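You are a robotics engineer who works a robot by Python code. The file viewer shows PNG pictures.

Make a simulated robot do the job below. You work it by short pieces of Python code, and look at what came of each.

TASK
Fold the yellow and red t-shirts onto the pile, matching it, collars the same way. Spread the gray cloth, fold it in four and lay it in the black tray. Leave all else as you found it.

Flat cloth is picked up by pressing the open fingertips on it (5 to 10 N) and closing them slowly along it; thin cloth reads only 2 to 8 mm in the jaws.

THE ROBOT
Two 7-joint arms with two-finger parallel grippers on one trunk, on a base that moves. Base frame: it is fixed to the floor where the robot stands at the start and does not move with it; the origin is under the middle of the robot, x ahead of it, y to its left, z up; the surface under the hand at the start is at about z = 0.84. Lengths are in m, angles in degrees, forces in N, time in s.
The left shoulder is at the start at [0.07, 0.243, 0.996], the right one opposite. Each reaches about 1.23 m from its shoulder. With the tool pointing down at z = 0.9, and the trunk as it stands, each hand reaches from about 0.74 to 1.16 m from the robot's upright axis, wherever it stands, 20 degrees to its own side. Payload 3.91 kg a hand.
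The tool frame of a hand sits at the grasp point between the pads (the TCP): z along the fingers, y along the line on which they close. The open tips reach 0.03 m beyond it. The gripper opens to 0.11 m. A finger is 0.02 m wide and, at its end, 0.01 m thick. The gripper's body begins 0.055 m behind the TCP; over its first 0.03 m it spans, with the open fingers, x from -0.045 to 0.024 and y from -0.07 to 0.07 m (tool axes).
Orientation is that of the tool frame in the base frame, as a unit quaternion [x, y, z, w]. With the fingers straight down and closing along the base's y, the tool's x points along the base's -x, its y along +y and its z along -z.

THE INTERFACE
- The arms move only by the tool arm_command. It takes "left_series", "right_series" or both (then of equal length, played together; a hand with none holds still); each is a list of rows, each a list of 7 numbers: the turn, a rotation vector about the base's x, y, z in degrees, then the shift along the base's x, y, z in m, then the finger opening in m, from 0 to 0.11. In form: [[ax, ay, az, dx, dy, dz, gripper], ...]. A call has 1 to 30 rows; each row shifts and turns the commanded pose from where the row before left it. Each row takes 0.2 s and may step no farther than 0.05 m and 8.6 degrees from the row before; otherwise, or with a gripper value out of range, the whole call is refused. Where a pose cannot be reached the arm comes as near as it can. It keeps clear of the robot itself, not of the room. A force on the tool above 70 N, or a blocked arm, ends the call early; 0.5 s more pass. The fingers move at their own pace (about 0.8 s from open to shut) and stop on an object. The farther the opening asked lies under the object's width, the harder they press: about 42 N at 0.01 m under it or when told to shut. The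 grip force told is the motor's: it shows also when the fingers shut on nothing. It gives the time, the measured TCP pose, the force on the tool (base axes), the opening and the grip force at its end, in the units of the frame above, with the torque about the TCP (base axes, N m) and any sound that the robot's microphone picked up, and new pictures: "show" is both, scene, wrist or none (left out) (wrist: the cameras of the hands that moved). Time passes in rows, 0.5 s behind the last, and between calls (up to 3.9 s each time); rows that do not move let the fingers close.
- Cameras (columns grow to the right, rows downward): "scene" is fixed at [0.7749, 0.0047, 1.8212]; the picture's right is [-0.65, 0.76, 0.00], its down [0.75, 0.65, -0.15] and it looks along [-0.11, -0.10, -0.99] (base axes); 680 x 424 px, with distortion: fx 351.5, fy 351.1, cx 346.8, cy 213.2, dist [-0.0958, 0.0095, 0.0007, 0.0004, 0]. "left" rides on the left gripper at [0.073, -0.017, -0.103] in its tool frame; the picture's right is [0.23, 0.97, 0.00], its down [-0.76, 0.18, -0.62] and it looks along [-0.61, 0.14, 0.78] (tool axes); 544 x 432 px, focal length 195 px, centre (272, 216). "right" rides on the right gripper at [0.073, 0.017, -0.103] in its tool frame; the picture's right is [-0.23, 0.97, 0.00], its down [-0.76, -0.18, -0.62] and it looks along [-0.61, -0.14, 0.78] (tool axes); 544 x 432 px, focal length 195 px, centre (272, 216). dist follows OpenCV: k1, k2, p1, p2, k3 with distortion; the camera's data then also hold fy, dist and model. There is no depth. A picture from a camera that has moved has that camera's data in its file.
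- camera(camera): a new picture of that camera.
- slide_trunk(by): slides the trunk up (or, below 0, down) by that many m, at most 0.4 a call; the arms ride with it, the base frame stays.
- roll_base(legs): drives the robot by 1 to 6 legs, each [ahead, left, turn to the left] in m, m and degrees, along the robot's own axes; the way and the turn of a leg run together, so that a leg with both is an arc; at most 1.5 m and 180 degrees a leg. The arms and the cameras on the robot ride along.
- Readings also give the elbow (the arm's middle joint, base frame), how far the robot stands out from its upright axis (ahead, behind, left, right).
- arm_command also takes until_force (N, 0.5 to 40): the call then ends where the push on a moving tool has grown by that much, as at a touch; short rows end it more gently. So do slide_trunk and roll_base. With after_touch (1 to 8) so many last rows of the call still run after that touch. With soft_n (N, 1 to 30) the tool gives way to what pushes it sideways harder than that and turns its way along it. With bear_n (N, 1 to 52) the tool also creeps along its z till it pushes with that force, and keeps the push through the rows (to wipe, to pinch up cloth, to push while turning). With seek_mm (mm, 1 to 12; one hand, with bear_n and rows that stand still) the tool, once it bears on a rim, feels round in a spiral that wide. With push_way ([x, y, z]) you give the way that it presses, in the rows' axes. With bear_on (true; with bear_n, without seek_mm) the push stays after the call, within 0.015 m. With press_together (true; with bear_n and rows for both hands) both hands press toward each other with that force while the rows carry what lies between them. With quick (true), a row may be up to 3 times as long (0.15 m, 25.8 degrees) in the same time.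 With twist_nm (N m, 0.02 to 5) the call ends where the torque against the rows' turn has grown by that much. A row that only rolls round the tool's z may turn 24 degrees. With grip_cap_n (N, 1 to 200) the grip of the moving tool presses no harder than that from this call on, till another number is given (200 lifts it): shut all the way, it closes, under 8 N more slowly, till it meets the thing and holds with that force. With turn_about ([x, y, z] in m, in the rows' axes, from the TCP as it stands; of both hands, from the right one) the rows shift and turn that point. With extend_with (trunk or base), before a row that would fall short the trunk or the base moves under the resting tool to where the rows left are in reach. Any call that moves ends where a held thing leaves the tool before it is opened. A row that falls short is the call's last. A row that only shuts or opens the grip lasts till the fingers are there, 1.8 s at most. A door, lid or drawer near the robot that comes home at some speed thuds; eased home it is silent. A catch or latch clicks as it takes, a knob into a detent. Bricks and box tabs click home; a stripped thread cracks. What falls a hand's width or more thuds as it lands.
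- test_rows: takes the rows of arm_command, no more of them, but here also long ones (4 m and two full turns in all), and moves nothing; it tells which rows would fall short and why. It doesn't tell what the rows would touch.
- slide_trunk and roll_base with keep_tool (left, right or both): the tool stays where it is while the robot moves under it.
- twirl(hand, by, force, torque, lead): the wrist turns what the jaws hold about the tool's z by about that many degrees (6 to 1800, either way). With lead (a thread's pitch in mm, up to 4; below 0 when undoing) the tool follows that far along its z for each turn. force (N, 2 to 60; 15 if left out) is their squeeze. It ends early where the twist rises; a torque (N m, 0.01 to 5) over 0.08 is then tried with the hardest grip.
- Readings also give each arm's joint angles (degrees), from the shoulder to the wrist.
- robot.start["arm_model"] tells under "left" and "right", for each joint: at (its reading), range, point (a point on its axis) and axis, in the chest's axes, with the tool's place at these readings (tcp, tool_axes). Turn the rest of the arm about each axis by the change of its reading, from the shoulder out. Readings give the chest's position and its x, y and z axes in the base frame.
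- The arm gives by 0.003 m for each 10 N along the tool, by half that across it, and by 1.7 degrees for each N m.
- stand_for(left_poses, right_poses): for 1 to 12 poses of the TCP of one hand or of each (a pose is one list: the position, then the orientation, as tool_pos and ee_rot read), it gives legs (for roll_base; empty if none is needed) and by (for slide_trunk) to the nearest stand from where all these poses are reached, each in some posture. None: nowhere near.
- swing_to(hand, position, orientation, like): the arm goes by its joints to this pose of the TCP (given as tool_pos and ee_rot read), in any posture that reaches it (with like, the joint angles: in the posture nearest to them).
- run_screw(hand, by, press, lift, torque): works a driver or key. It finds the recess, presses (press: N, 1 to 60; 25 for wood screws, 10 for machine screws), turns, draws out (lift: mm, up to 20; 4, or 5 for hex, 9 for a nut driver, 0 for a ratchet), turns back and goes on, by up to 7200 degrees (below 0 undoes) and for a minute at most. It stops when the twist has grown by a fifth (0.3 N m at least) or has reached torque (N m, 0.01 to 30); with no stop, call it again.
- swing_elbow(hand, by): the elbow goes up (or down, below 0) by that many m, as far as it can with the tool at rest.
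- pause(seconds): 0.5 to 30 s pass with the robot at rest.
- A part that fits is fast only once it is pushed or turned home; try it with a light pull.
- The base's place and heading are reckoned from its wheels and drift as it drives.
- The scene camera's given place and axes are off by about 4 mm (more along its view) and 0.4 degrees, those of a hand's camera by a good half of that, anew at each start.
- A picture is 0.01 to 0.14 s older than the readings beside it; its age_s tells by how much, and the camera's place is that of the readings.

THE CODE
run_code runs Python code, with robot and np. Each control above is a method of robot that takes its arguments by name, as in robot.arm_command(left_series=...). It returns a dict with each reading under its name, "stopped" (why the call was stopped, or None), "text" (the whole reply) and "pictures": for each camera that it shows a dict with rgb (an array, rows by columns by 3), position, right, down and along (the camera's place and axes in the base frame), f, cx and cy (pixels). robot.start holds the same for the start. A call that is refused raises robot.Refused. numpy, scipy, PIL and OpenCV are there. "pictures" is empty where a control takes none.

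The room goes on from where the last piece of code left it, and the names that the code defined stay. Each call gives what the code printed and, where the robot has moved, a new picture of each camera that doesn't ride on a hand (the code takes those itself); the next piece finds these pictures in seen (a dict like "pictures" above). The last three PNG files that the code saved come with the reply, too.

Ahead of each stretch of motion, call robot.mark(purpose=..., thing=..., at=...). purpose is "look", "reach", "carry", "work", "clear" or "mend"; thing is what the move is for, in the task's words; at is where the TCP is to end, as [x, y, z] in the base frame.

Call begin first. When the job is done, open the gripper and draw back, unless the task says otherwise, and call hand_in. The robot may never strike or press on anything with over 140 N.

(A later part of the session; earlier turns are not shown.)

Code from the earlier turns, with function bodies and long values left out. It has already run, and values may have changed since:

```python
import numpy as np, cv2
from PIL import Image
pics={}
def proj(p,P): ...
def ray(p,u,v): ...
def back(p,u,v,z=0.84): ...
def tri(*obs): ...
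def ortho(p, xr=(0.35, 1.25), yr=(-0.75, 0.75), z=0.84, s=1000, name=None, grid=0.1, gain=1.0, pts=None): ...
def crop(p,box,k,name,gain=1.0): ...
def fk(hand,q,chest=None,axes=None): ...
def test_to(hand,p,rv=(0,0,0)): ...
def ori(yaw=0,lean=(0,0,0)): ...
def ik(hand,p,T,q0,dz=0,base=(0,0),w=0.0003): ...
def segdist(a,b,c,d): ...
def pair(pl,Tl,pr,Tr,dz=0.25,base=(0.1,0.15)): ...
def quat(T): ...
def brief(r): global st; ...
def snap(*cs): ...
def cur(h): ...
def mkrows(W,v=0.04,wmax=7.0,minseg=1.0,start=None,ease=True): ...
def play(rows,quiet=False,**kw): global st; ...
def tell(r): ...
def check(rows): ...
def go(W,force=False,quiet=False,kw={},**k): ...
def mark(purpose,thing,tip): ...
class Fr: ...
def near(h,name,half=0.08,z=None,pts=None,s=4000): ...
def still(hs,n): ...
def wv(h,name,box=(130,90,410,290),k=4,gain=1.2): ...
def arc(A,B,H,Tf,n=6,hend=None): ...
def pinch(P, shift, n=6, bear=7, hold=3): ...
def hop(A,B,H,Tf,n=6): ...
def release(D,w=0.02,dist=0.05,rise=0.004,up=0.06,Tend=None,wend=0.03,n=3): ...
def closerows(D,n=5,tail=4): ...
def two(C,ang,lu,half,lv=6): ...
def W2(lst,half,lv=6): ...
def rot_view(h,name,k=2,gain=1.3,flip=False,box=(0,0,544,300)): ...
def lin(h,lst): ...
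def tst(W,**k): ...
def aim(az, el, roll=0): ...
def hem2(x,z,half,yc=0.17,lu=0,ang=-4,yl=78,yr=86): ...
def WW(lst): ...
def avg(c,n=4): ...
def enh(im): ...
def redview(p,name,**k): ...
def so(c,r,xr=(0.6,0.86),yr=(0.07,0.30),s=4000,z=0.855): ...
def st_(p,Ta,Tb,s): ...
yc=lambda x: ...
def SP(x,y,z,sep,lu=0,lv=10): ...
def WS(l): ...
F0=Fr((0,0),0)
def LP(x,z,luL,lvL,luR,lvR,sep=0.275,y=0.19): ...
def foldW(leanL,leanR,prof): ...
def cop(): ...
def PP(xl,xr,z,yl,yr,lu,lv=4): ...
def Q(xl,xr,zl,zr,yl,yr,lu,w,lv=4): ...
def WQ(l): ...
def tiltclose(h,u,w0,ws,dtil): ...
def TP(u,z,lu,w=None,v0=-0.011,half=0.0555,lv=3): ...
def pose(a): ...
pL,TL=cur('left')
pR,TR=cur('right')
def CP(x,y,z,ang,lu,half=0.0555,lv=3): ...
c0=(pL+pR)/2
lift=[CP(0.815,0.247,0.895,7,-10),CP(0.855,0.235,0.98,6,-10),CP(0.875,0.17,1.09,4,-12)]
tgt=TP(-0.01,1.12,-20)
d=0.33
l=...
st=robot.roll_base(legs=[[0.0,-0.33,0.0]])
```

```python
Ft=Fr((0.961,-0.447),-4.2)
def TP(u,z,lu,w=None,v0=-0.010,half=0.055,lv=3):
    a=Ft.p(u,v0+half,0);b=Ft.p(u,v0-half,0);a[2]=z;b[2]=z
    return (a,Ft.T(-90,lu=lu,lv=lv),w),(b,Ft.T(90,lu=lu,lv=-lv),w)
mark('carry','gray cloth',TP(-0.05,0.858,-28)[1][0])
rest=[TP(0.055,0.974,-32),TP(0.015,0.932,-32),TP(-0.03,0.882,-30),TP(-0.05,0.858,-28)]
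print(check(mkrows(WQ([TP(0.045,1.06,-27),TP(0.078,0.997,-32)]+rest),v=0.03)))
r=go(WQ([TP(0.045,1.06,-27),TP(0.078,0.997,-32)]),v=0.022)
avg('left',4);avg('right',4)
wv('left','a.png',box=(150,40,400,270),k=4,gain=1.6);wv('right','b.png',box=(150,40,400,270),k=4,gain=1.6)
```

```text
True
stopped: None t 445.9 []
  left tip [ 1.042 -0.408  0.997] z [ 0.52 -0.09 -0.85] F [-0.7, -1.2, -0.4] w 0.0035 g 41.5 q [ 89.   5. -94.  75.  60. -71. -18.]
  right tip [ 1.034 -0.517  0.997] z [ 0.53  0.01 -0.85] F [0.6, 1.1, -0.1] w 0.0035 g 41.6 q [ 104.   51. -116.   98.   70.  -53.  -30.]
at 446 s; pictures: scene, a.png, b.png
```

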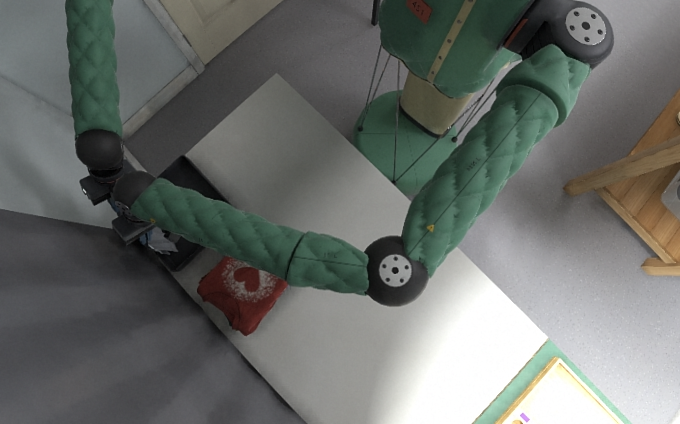

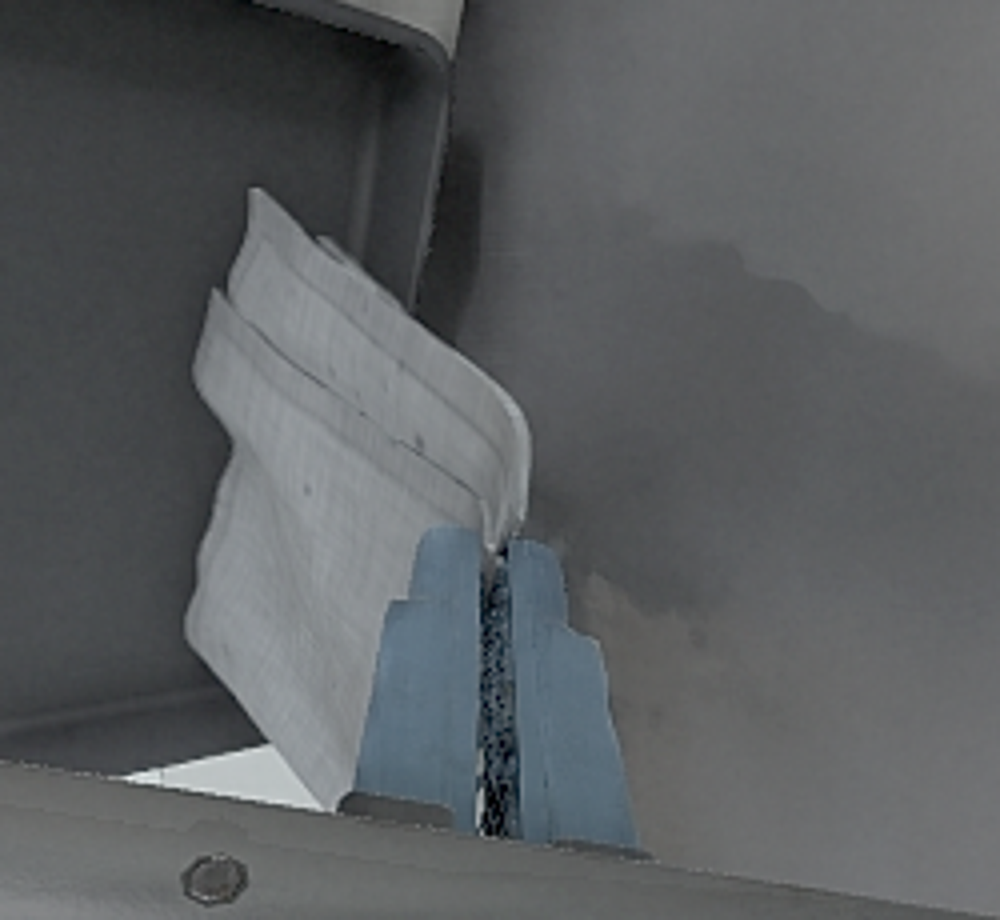

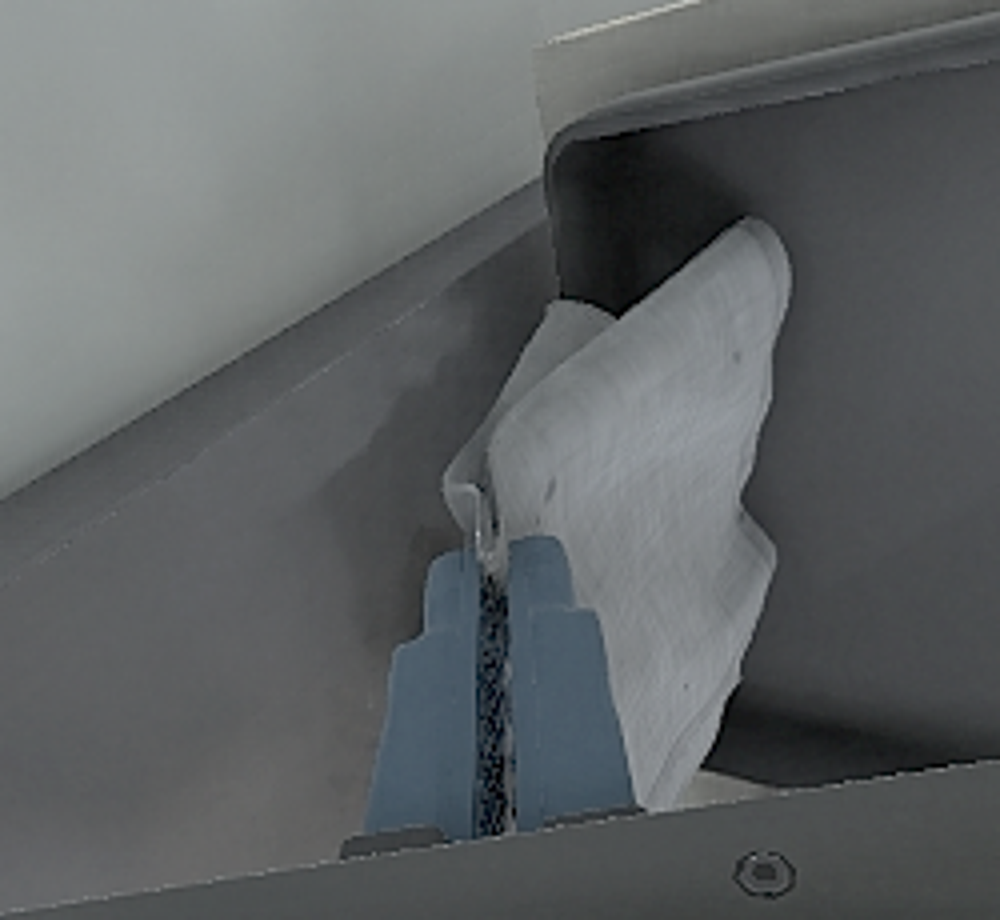

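```python
for n,a,b in [('right corner',(150+188/4,40+635/4),(150+785/4,40+260/4)),('kink',(150+235/4,40+445/4),(150+742/4,40+500/4)),('bump',(150+195/4,40+370/4),(150+776/4,40+555/4)),('left corner',(150+215/4,40+288/4),(150+742/4,40+680/4))]:
    X,e=tri((pics['left'],*a),(pics['right'],*b)); print(n,X,e,Ft.inv(X))
```

```text
right corner [ 1.016 -0.526  0.857] [array([0.2, 0. ]), array([ 0.3, -0.1])] [ 0.061 -0.075]
kink [ 1.037 -0.452  0.854] [array([-0.4, -0.1]), array([-0.4,  0. ])] [0.076 0.   ]
bump [ 1.027 -0.429  0.852] [array([0.1, 0. ]), array([ 0.1, -0. ])] [0.065 0.023]
left corner [ 1.029 -0.395  0.883] [array([3.5, 0.8]), array([ 2.5, -0. ])] [0.064 0.057]
at 446 s; pictures: none, as the robot has not moved
```

```python
r=go(WQ([TP(0.066,0.985,-32),TP(0.035,0.968,-32),TP(-0.005,0.932,-31),TP(-0.043,0.886,-28),TP(-0.059,0.860,-25)]),v=0.015)
avg('left',4);avg('right',4)
wv('left','a.png',box=(200,60,480,280),k=4,gain=1.6);wv('right','b.png',box=(70,60,350,280),k=4,gain=1.6)
```

```text
stopped: None t 450.1 []
  left tip [ 0.905 -0.397  0.86 ] z [ 0.42 -0.08 -0.9 ] F [-1.0, -1.2, -0.1] w 0.0035 g 42.1 q [ 81.   9. -98.  90.  55. -73.  -5.]
  right tip [ 0.897 -0.507  0.861] z [ 0.43  0.02 -0.9 ] F [0.8, 1.3, 1.3] w 0.0035 g 42.1 q [  97.   56. -119.  111.   59.  -53.  -18.]
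at 450 s; pictures: scene, a.png, b.png
```

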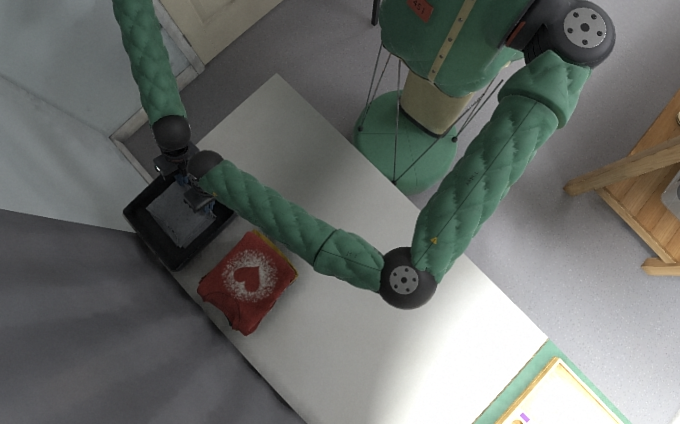

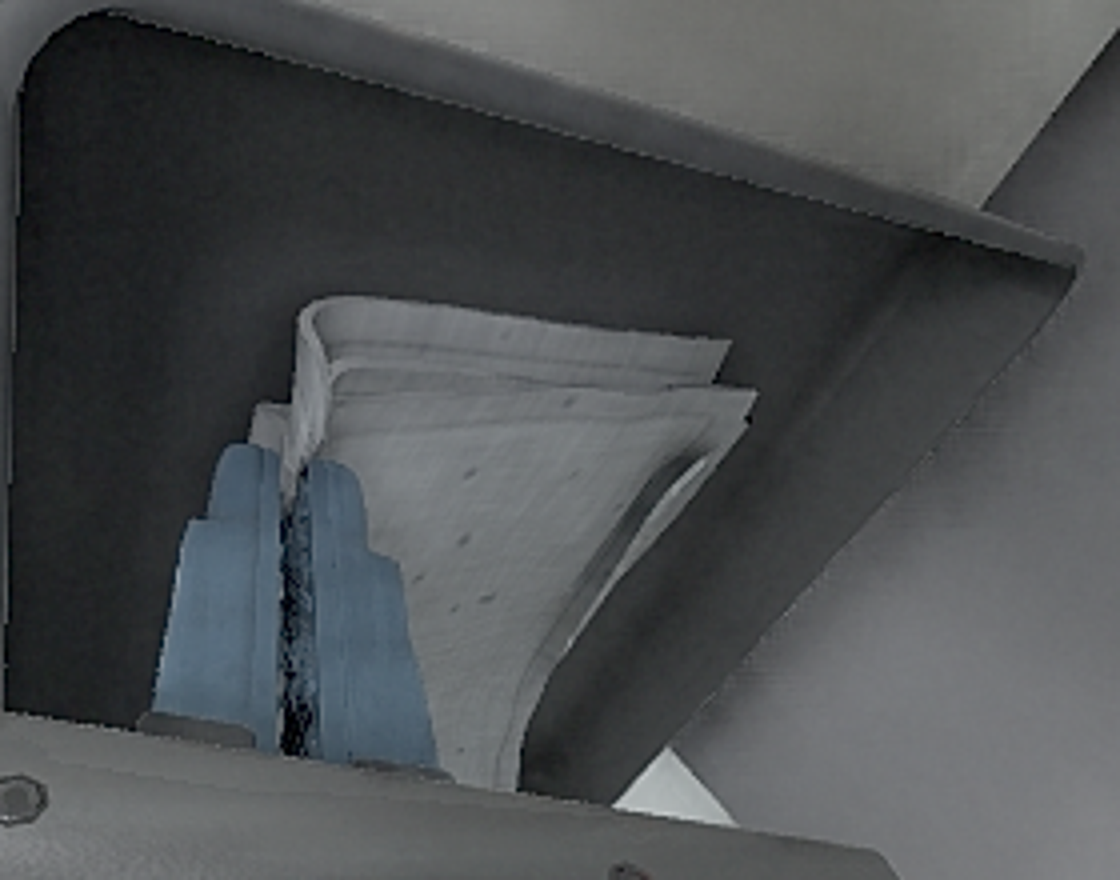

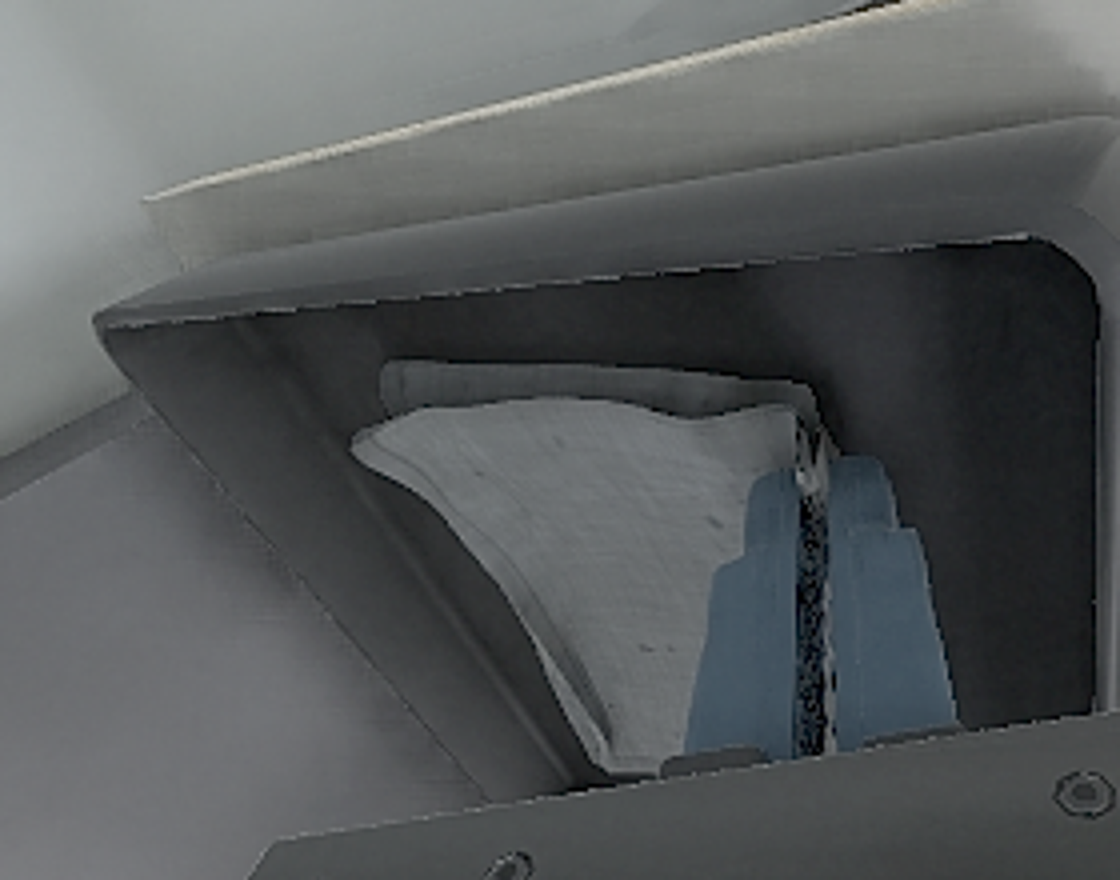

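```python
mark('clear','gray cloth',TP(-0.07,0.86,-12)[1][0])
r=go(WQ([TP(-0.061,0.861,-25,0.017),TP(-0.062,0.862,-24,0.017),TP(-0.063,0.862,-22,0.017),TP(-0.072,0.860,-12,0.017)]),v=0.006,ease=False)
avg('left',4);avg('right',4)
wv('left','a.png',box=(200,90,440,270),k=4,gain=1.7);wv('right','b.png',box=(110,90,350,270),k=4,gain=1.7)
```

```text
stopped: None t 451.7 []
  left tip [ 0.892 -0.398  0.86 ] z [ 0.21 -0.07 -0.98] F [-0.4, 0.4, -0.4] w 0.0175 g 0.0 q [ 81.   8. -96.  86.  70. -76. -14.]
  right tip [ 0.884 -0.507  0.859] z [ 0.2   0.04 -0.98] F [0.1, 0.0, -0.1] w 0.0168 g 0.1 q [ 100.   54. -121.  106.   79.  -58.  -30.]
at 452 s; pictures: scene, a.png, b.png
```

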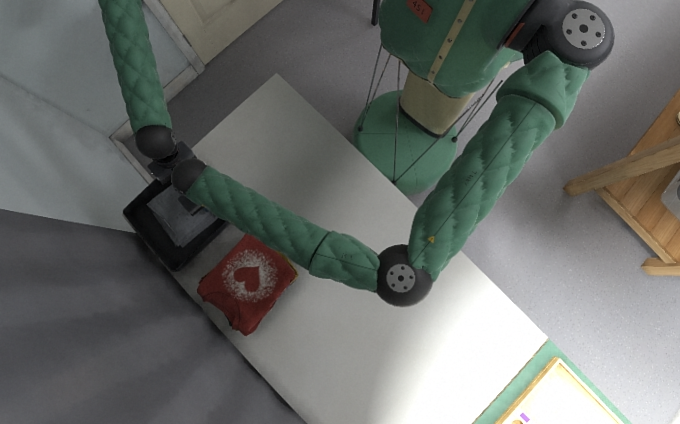

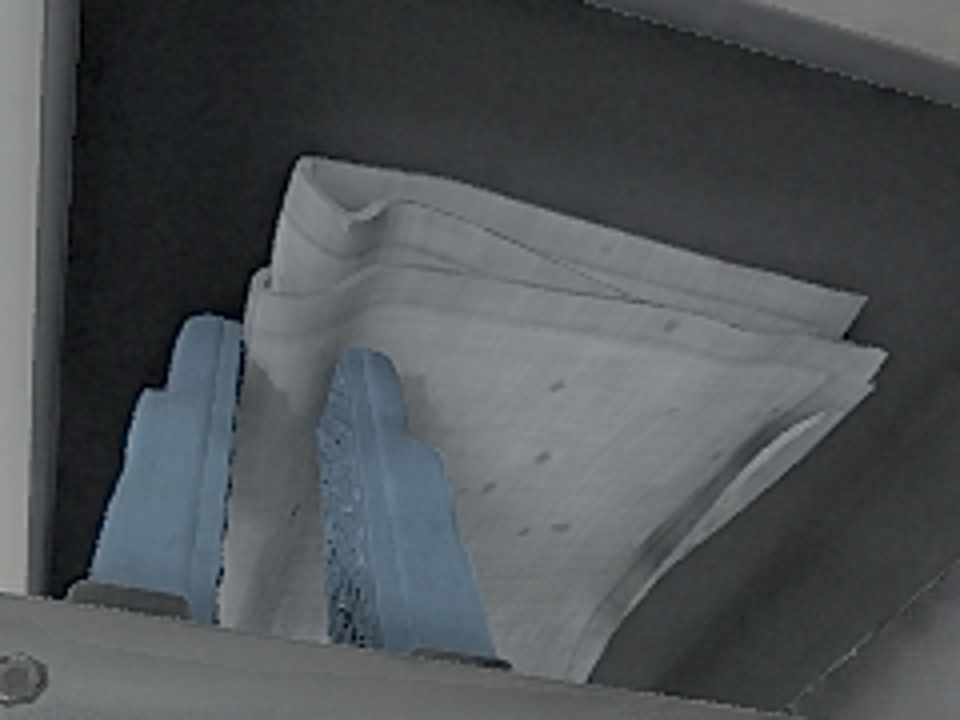

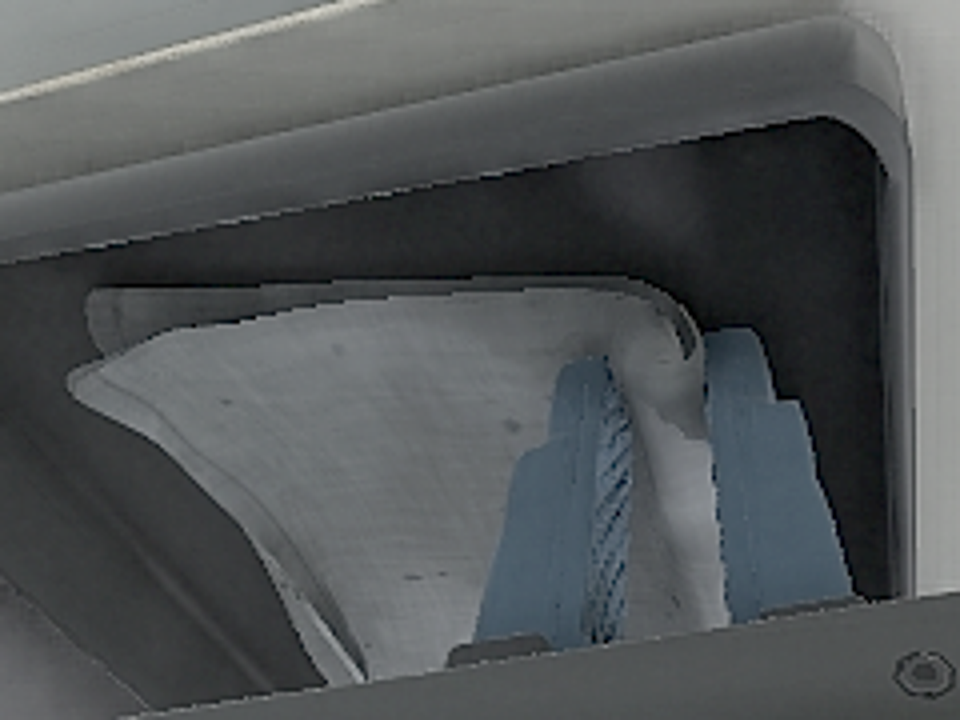

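```python
mark('clear','gray cloth',TP(-0.09,0.96,-6)[1][0])
r=go(WQ([TP(-0.076,0.868,-8,0.018),TP(-0.077,0.90,-6,0.018),TP(-0.09,0.96,-6,0.05,half=0.062)]),v=[0.008,0.018,0.03])
avg('left',5);avg('right',5)
ortho(pics['left'],xr=(0.83,1.10),yr=(-0.59,-0.31),z=0.849,s=3300,name='a.png',grid=0.02,gain=1.7)
ortho(pics['right'],xr=(0.83,1.10),yr=(-0.59,-0.31),z=0.849,s=3300,name='b.png',grid=0.02,gain=1.7)
```

```text
stopped: None t 453.9 []
  left tip [ 0.875 -0.388  0.959] z [ 0.1  -0.06 -0.99] F [-0.9, 0.2, -0.8] w 0.0503 g 0.1 q [ 85.   9. -90.  88.  80. -84. -15.]
  right tip [ 0.867 -0.512  0.959] z [ 0.11  0.05 -0.99] F [0.2, -0.4, -0.4] w 0.0495 g 0.0 q [ 106.   57. -117.  108.   90.  -68.  -35.]
at 454 s; pictures: scene, a.png, b.png
```

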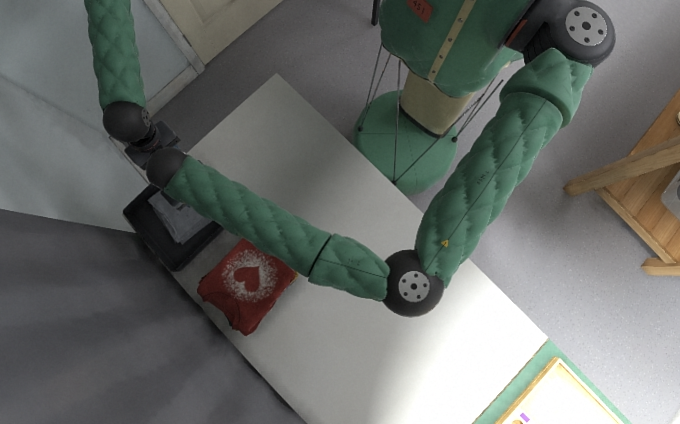

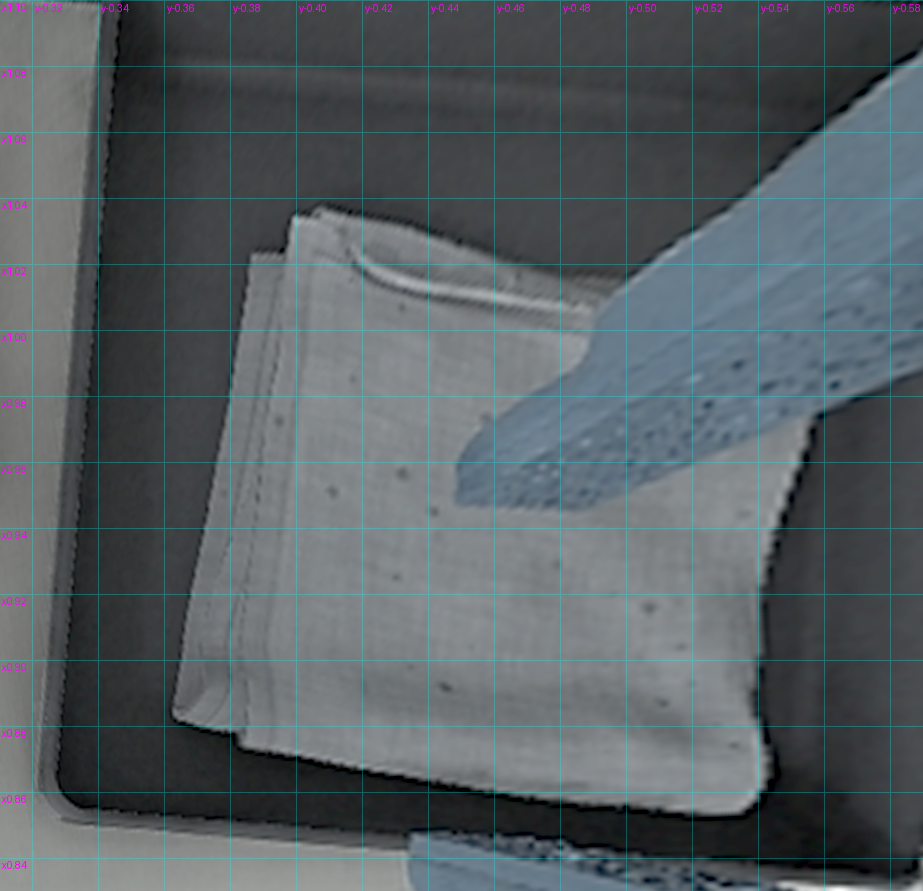

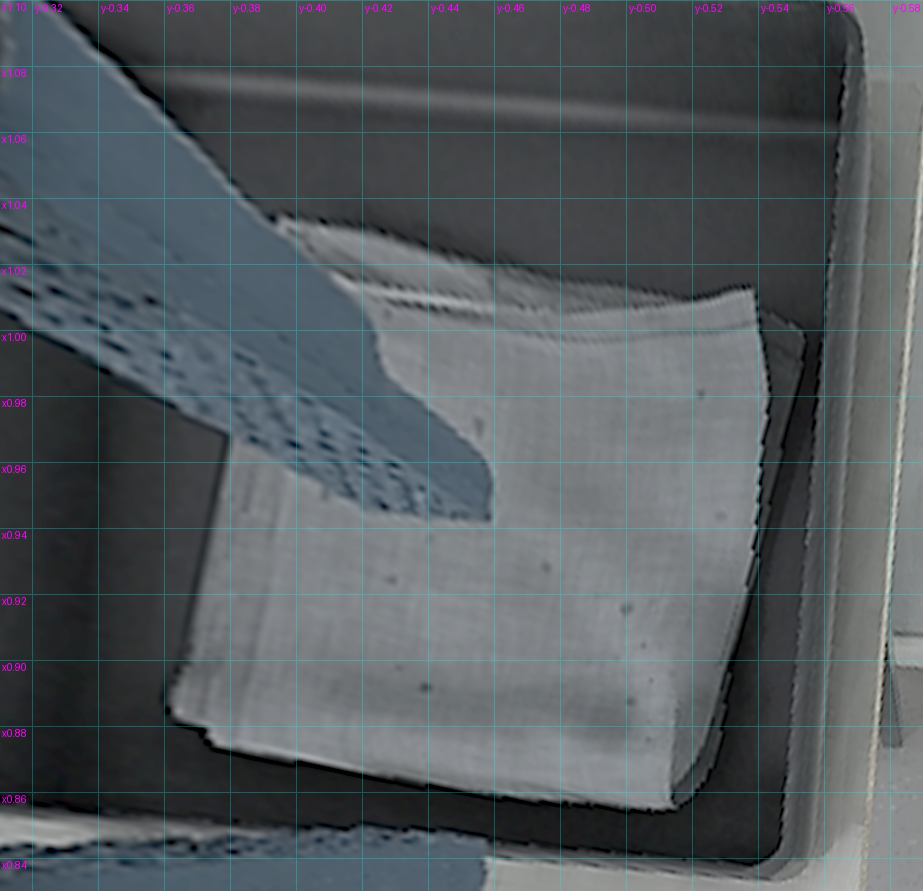

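```python
def o2(c,x,y,z=0.849): return proj(pics[c],np.array([x,y,z]))
for n,a,b in [('near-right top',(0.854,-0.536),(0.855,-0.513)),('near-left outer',(0.874,-0.383),(0.875,-0.374)),('far hem curl',(1.012,-0.435),(1.010,-0.43)),('far-left',(1.035,-0.399),(1.034,-0.395)),('spot',(0.916,-0.507),(0.9155,-0.500))]:
    X,e=tri((pics['left'],*o2('left',*a)),(pics['right'],*o2('right',*b))); print(n,X)
wv('left','a.png',box=(220,110,440,280),k=5,gain=1.6);wv('right','b.png',box=(110,90,330,260),k=5,gain=1.6)
```

```text
near-right top [ 0.853 -0.519  0.867]
near-left outer [ 0.873 -0.381  0.856]
far hem curl [ 1.008 -0.432  0.853]
far-left [ 1.032 -0.398  0.852]
spot [ 0.914 -0.502  0.855]
at 454 s; pictures: a.png, b.png
```

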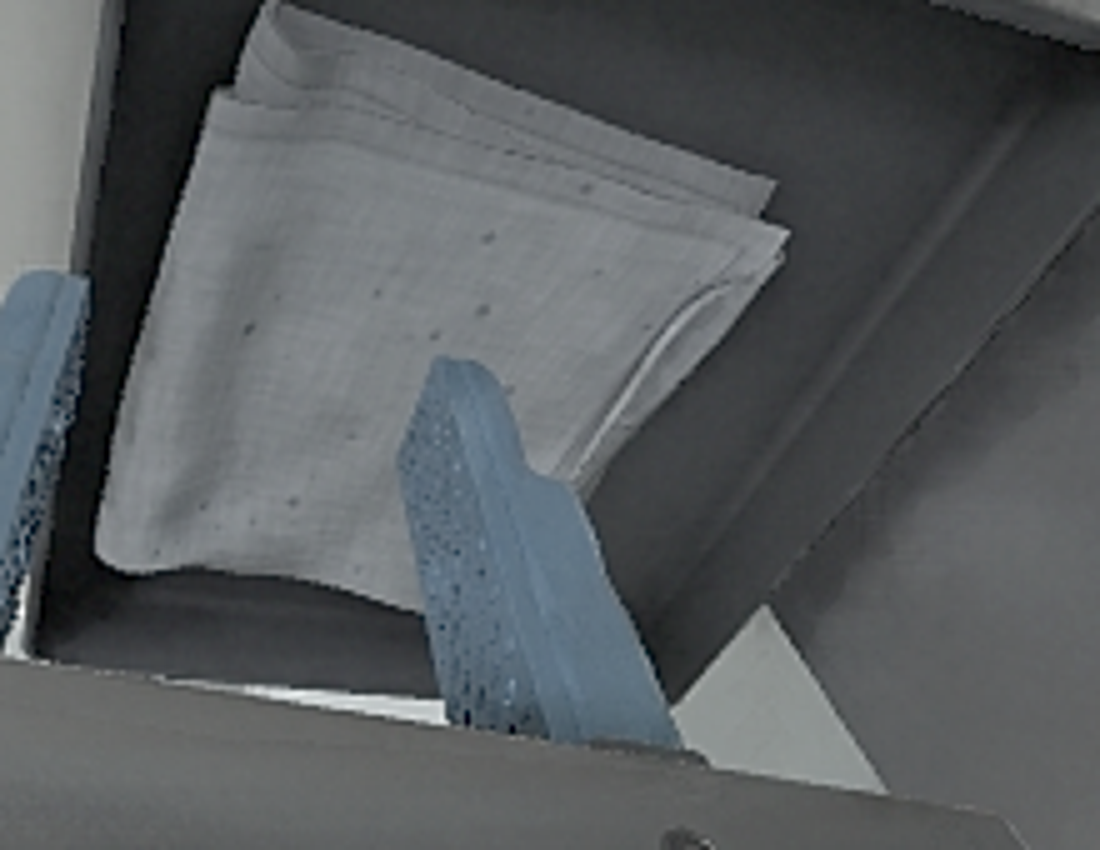

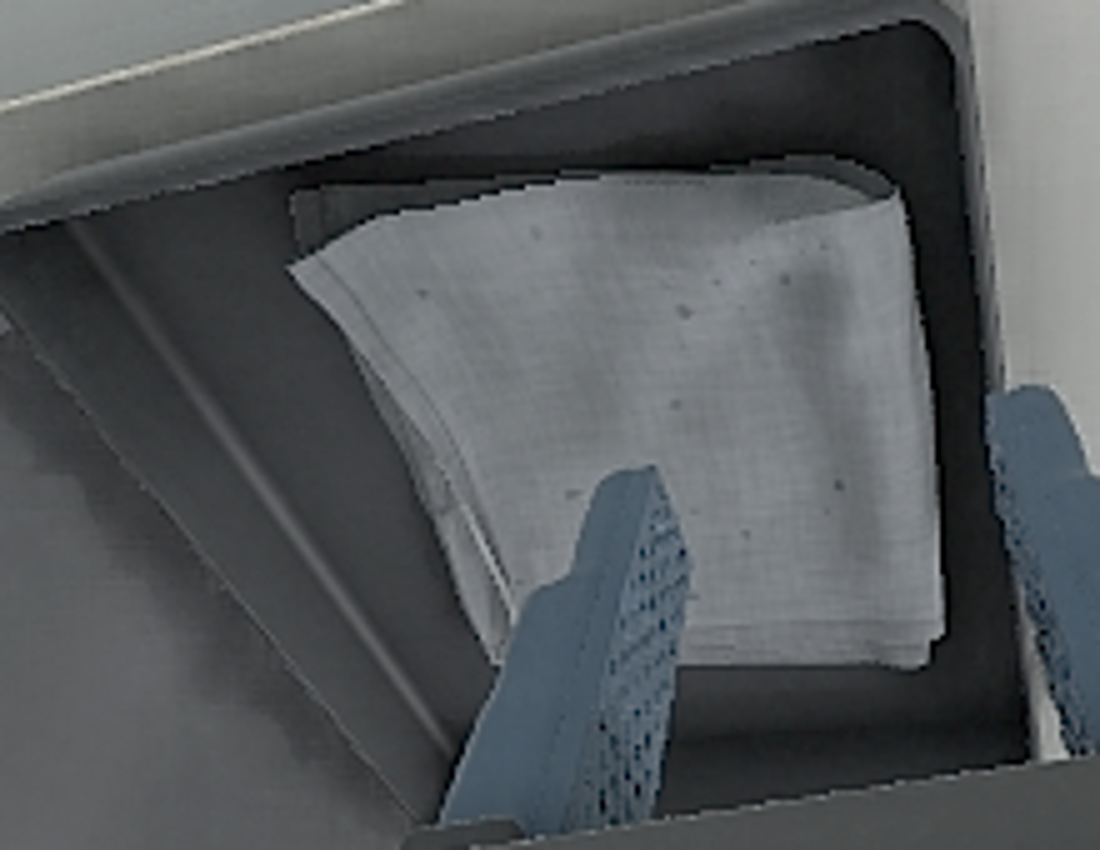

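```python
mark('clear','gray cloth',[0.68,-0.50,1.05])
r=go({'left':[([0.80,-0.31,1.03],F0.T(-88,lv=2),0.08),([0.68,-0.12,1.06],F0.T(-80),0.10)],
      'right':[([0.79,-0.515,1.03],F0.T(84,lv=-2),0.08),([0.68,-0.50,1.06],F0.T(80),0.10)]},v=0.04)
ps=avg('scene',8)
ortho(ps,xr=(0.80,1.18),yr=(-0.63,0.0),z=0.87,s=2000,name='a.png',grid=None,gain=1.3)
p0=robot.start['pictures']['scene']
Image.fromarray(np.hstack([p0['rgb'],ps['rgb']])).save('b.png')
avg('left',3);avg('right',3)
Image.fromarray(np.hstack([pics['left']['rgb'],pics['right']['rgb']])).save('c.png')
```

```text
stopped: None t 457.1 []
  left tip [ 0.68  -0.12   1.061] z [-0. -0. -1.] F [-1.1, 0.0, -0.5] w 0.0987 g 0.1 q [ 90.  40. -85. 127.  92. -94.   6.]
  right tip [ 0.679 -0.499  1.061] z [-0.  0. -1.] F [0.3, -0.1, 0.0] w 0.0987 g 0.1 q [ 117.   67. -116.  130.   97.  -83.  -20.]
at 457 s; pictures: scene, a.png, b.png, c.png
```

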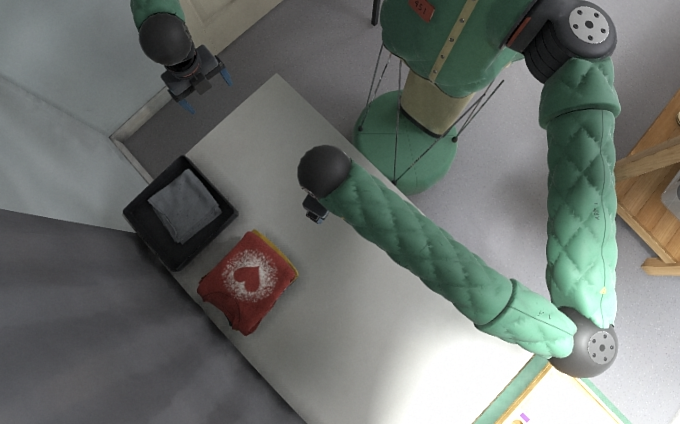

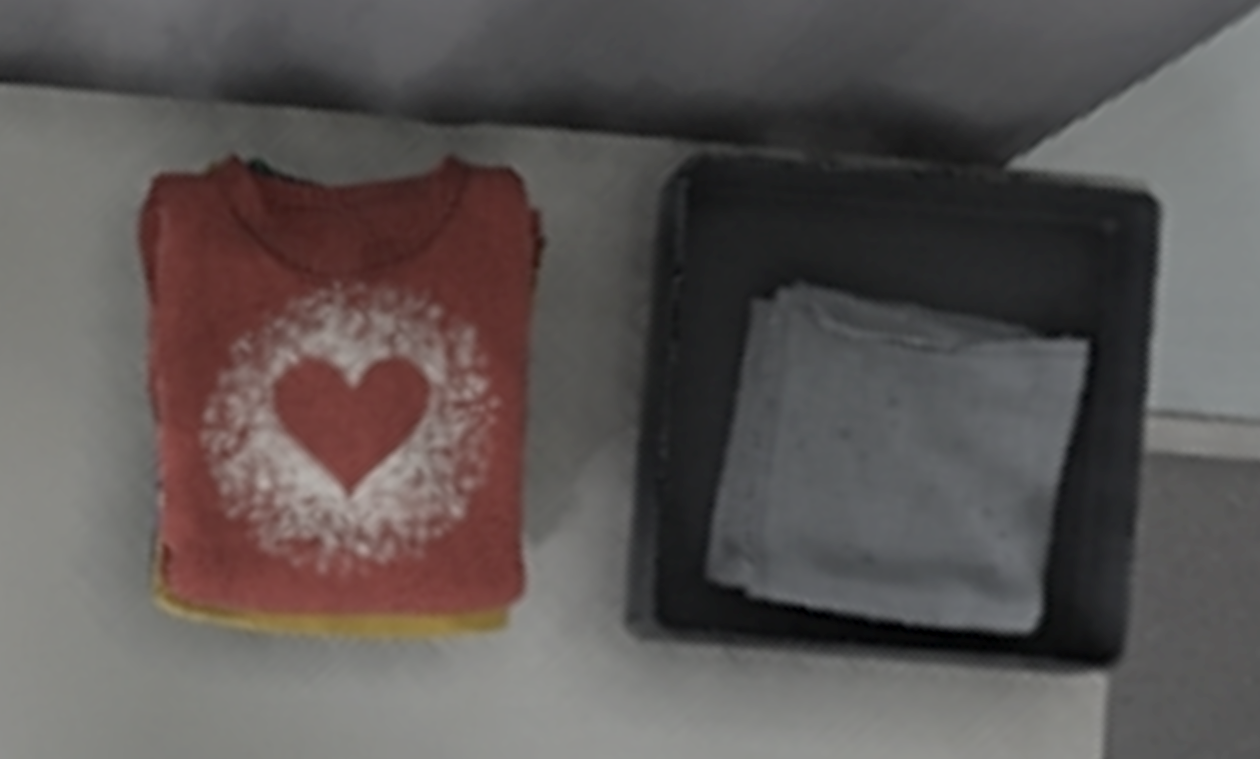

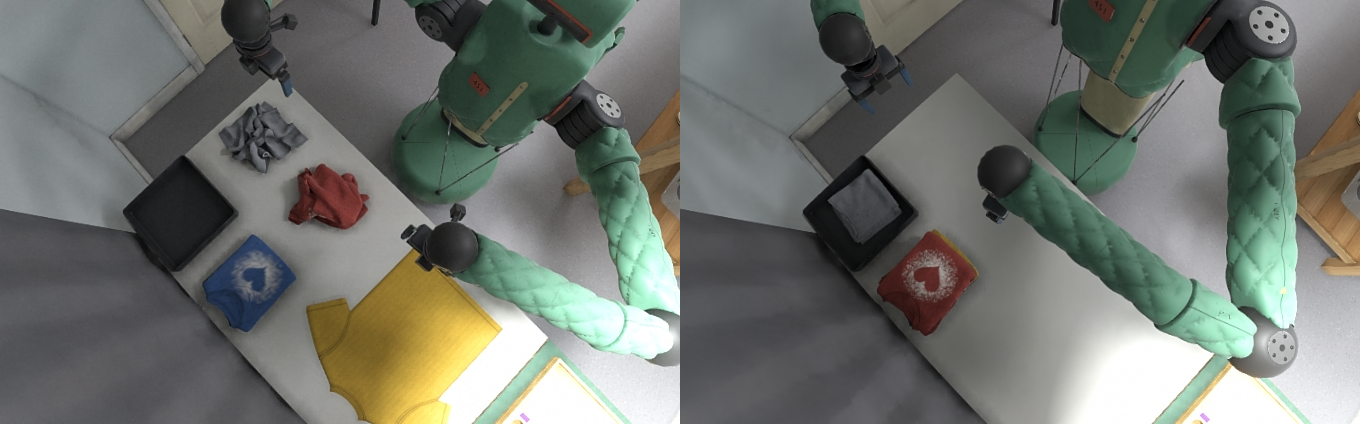

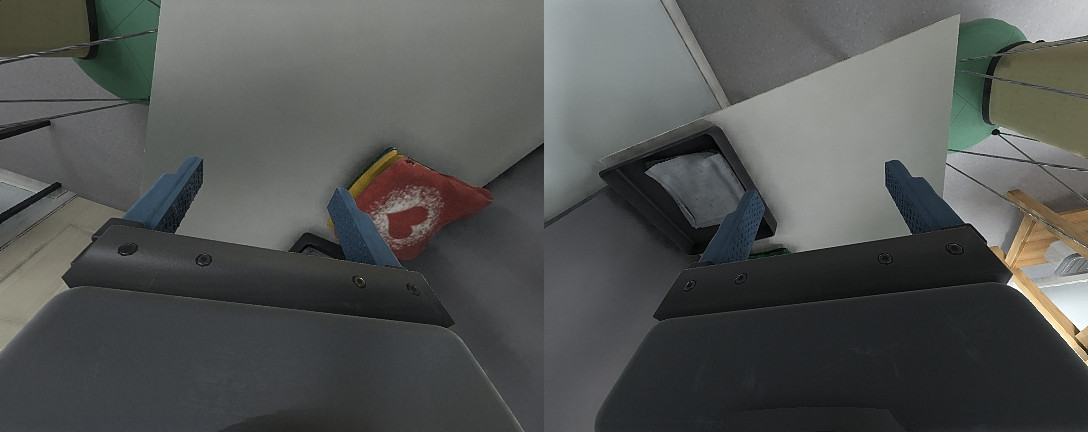

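Request:
hand_in()

```text
Handed in.
```

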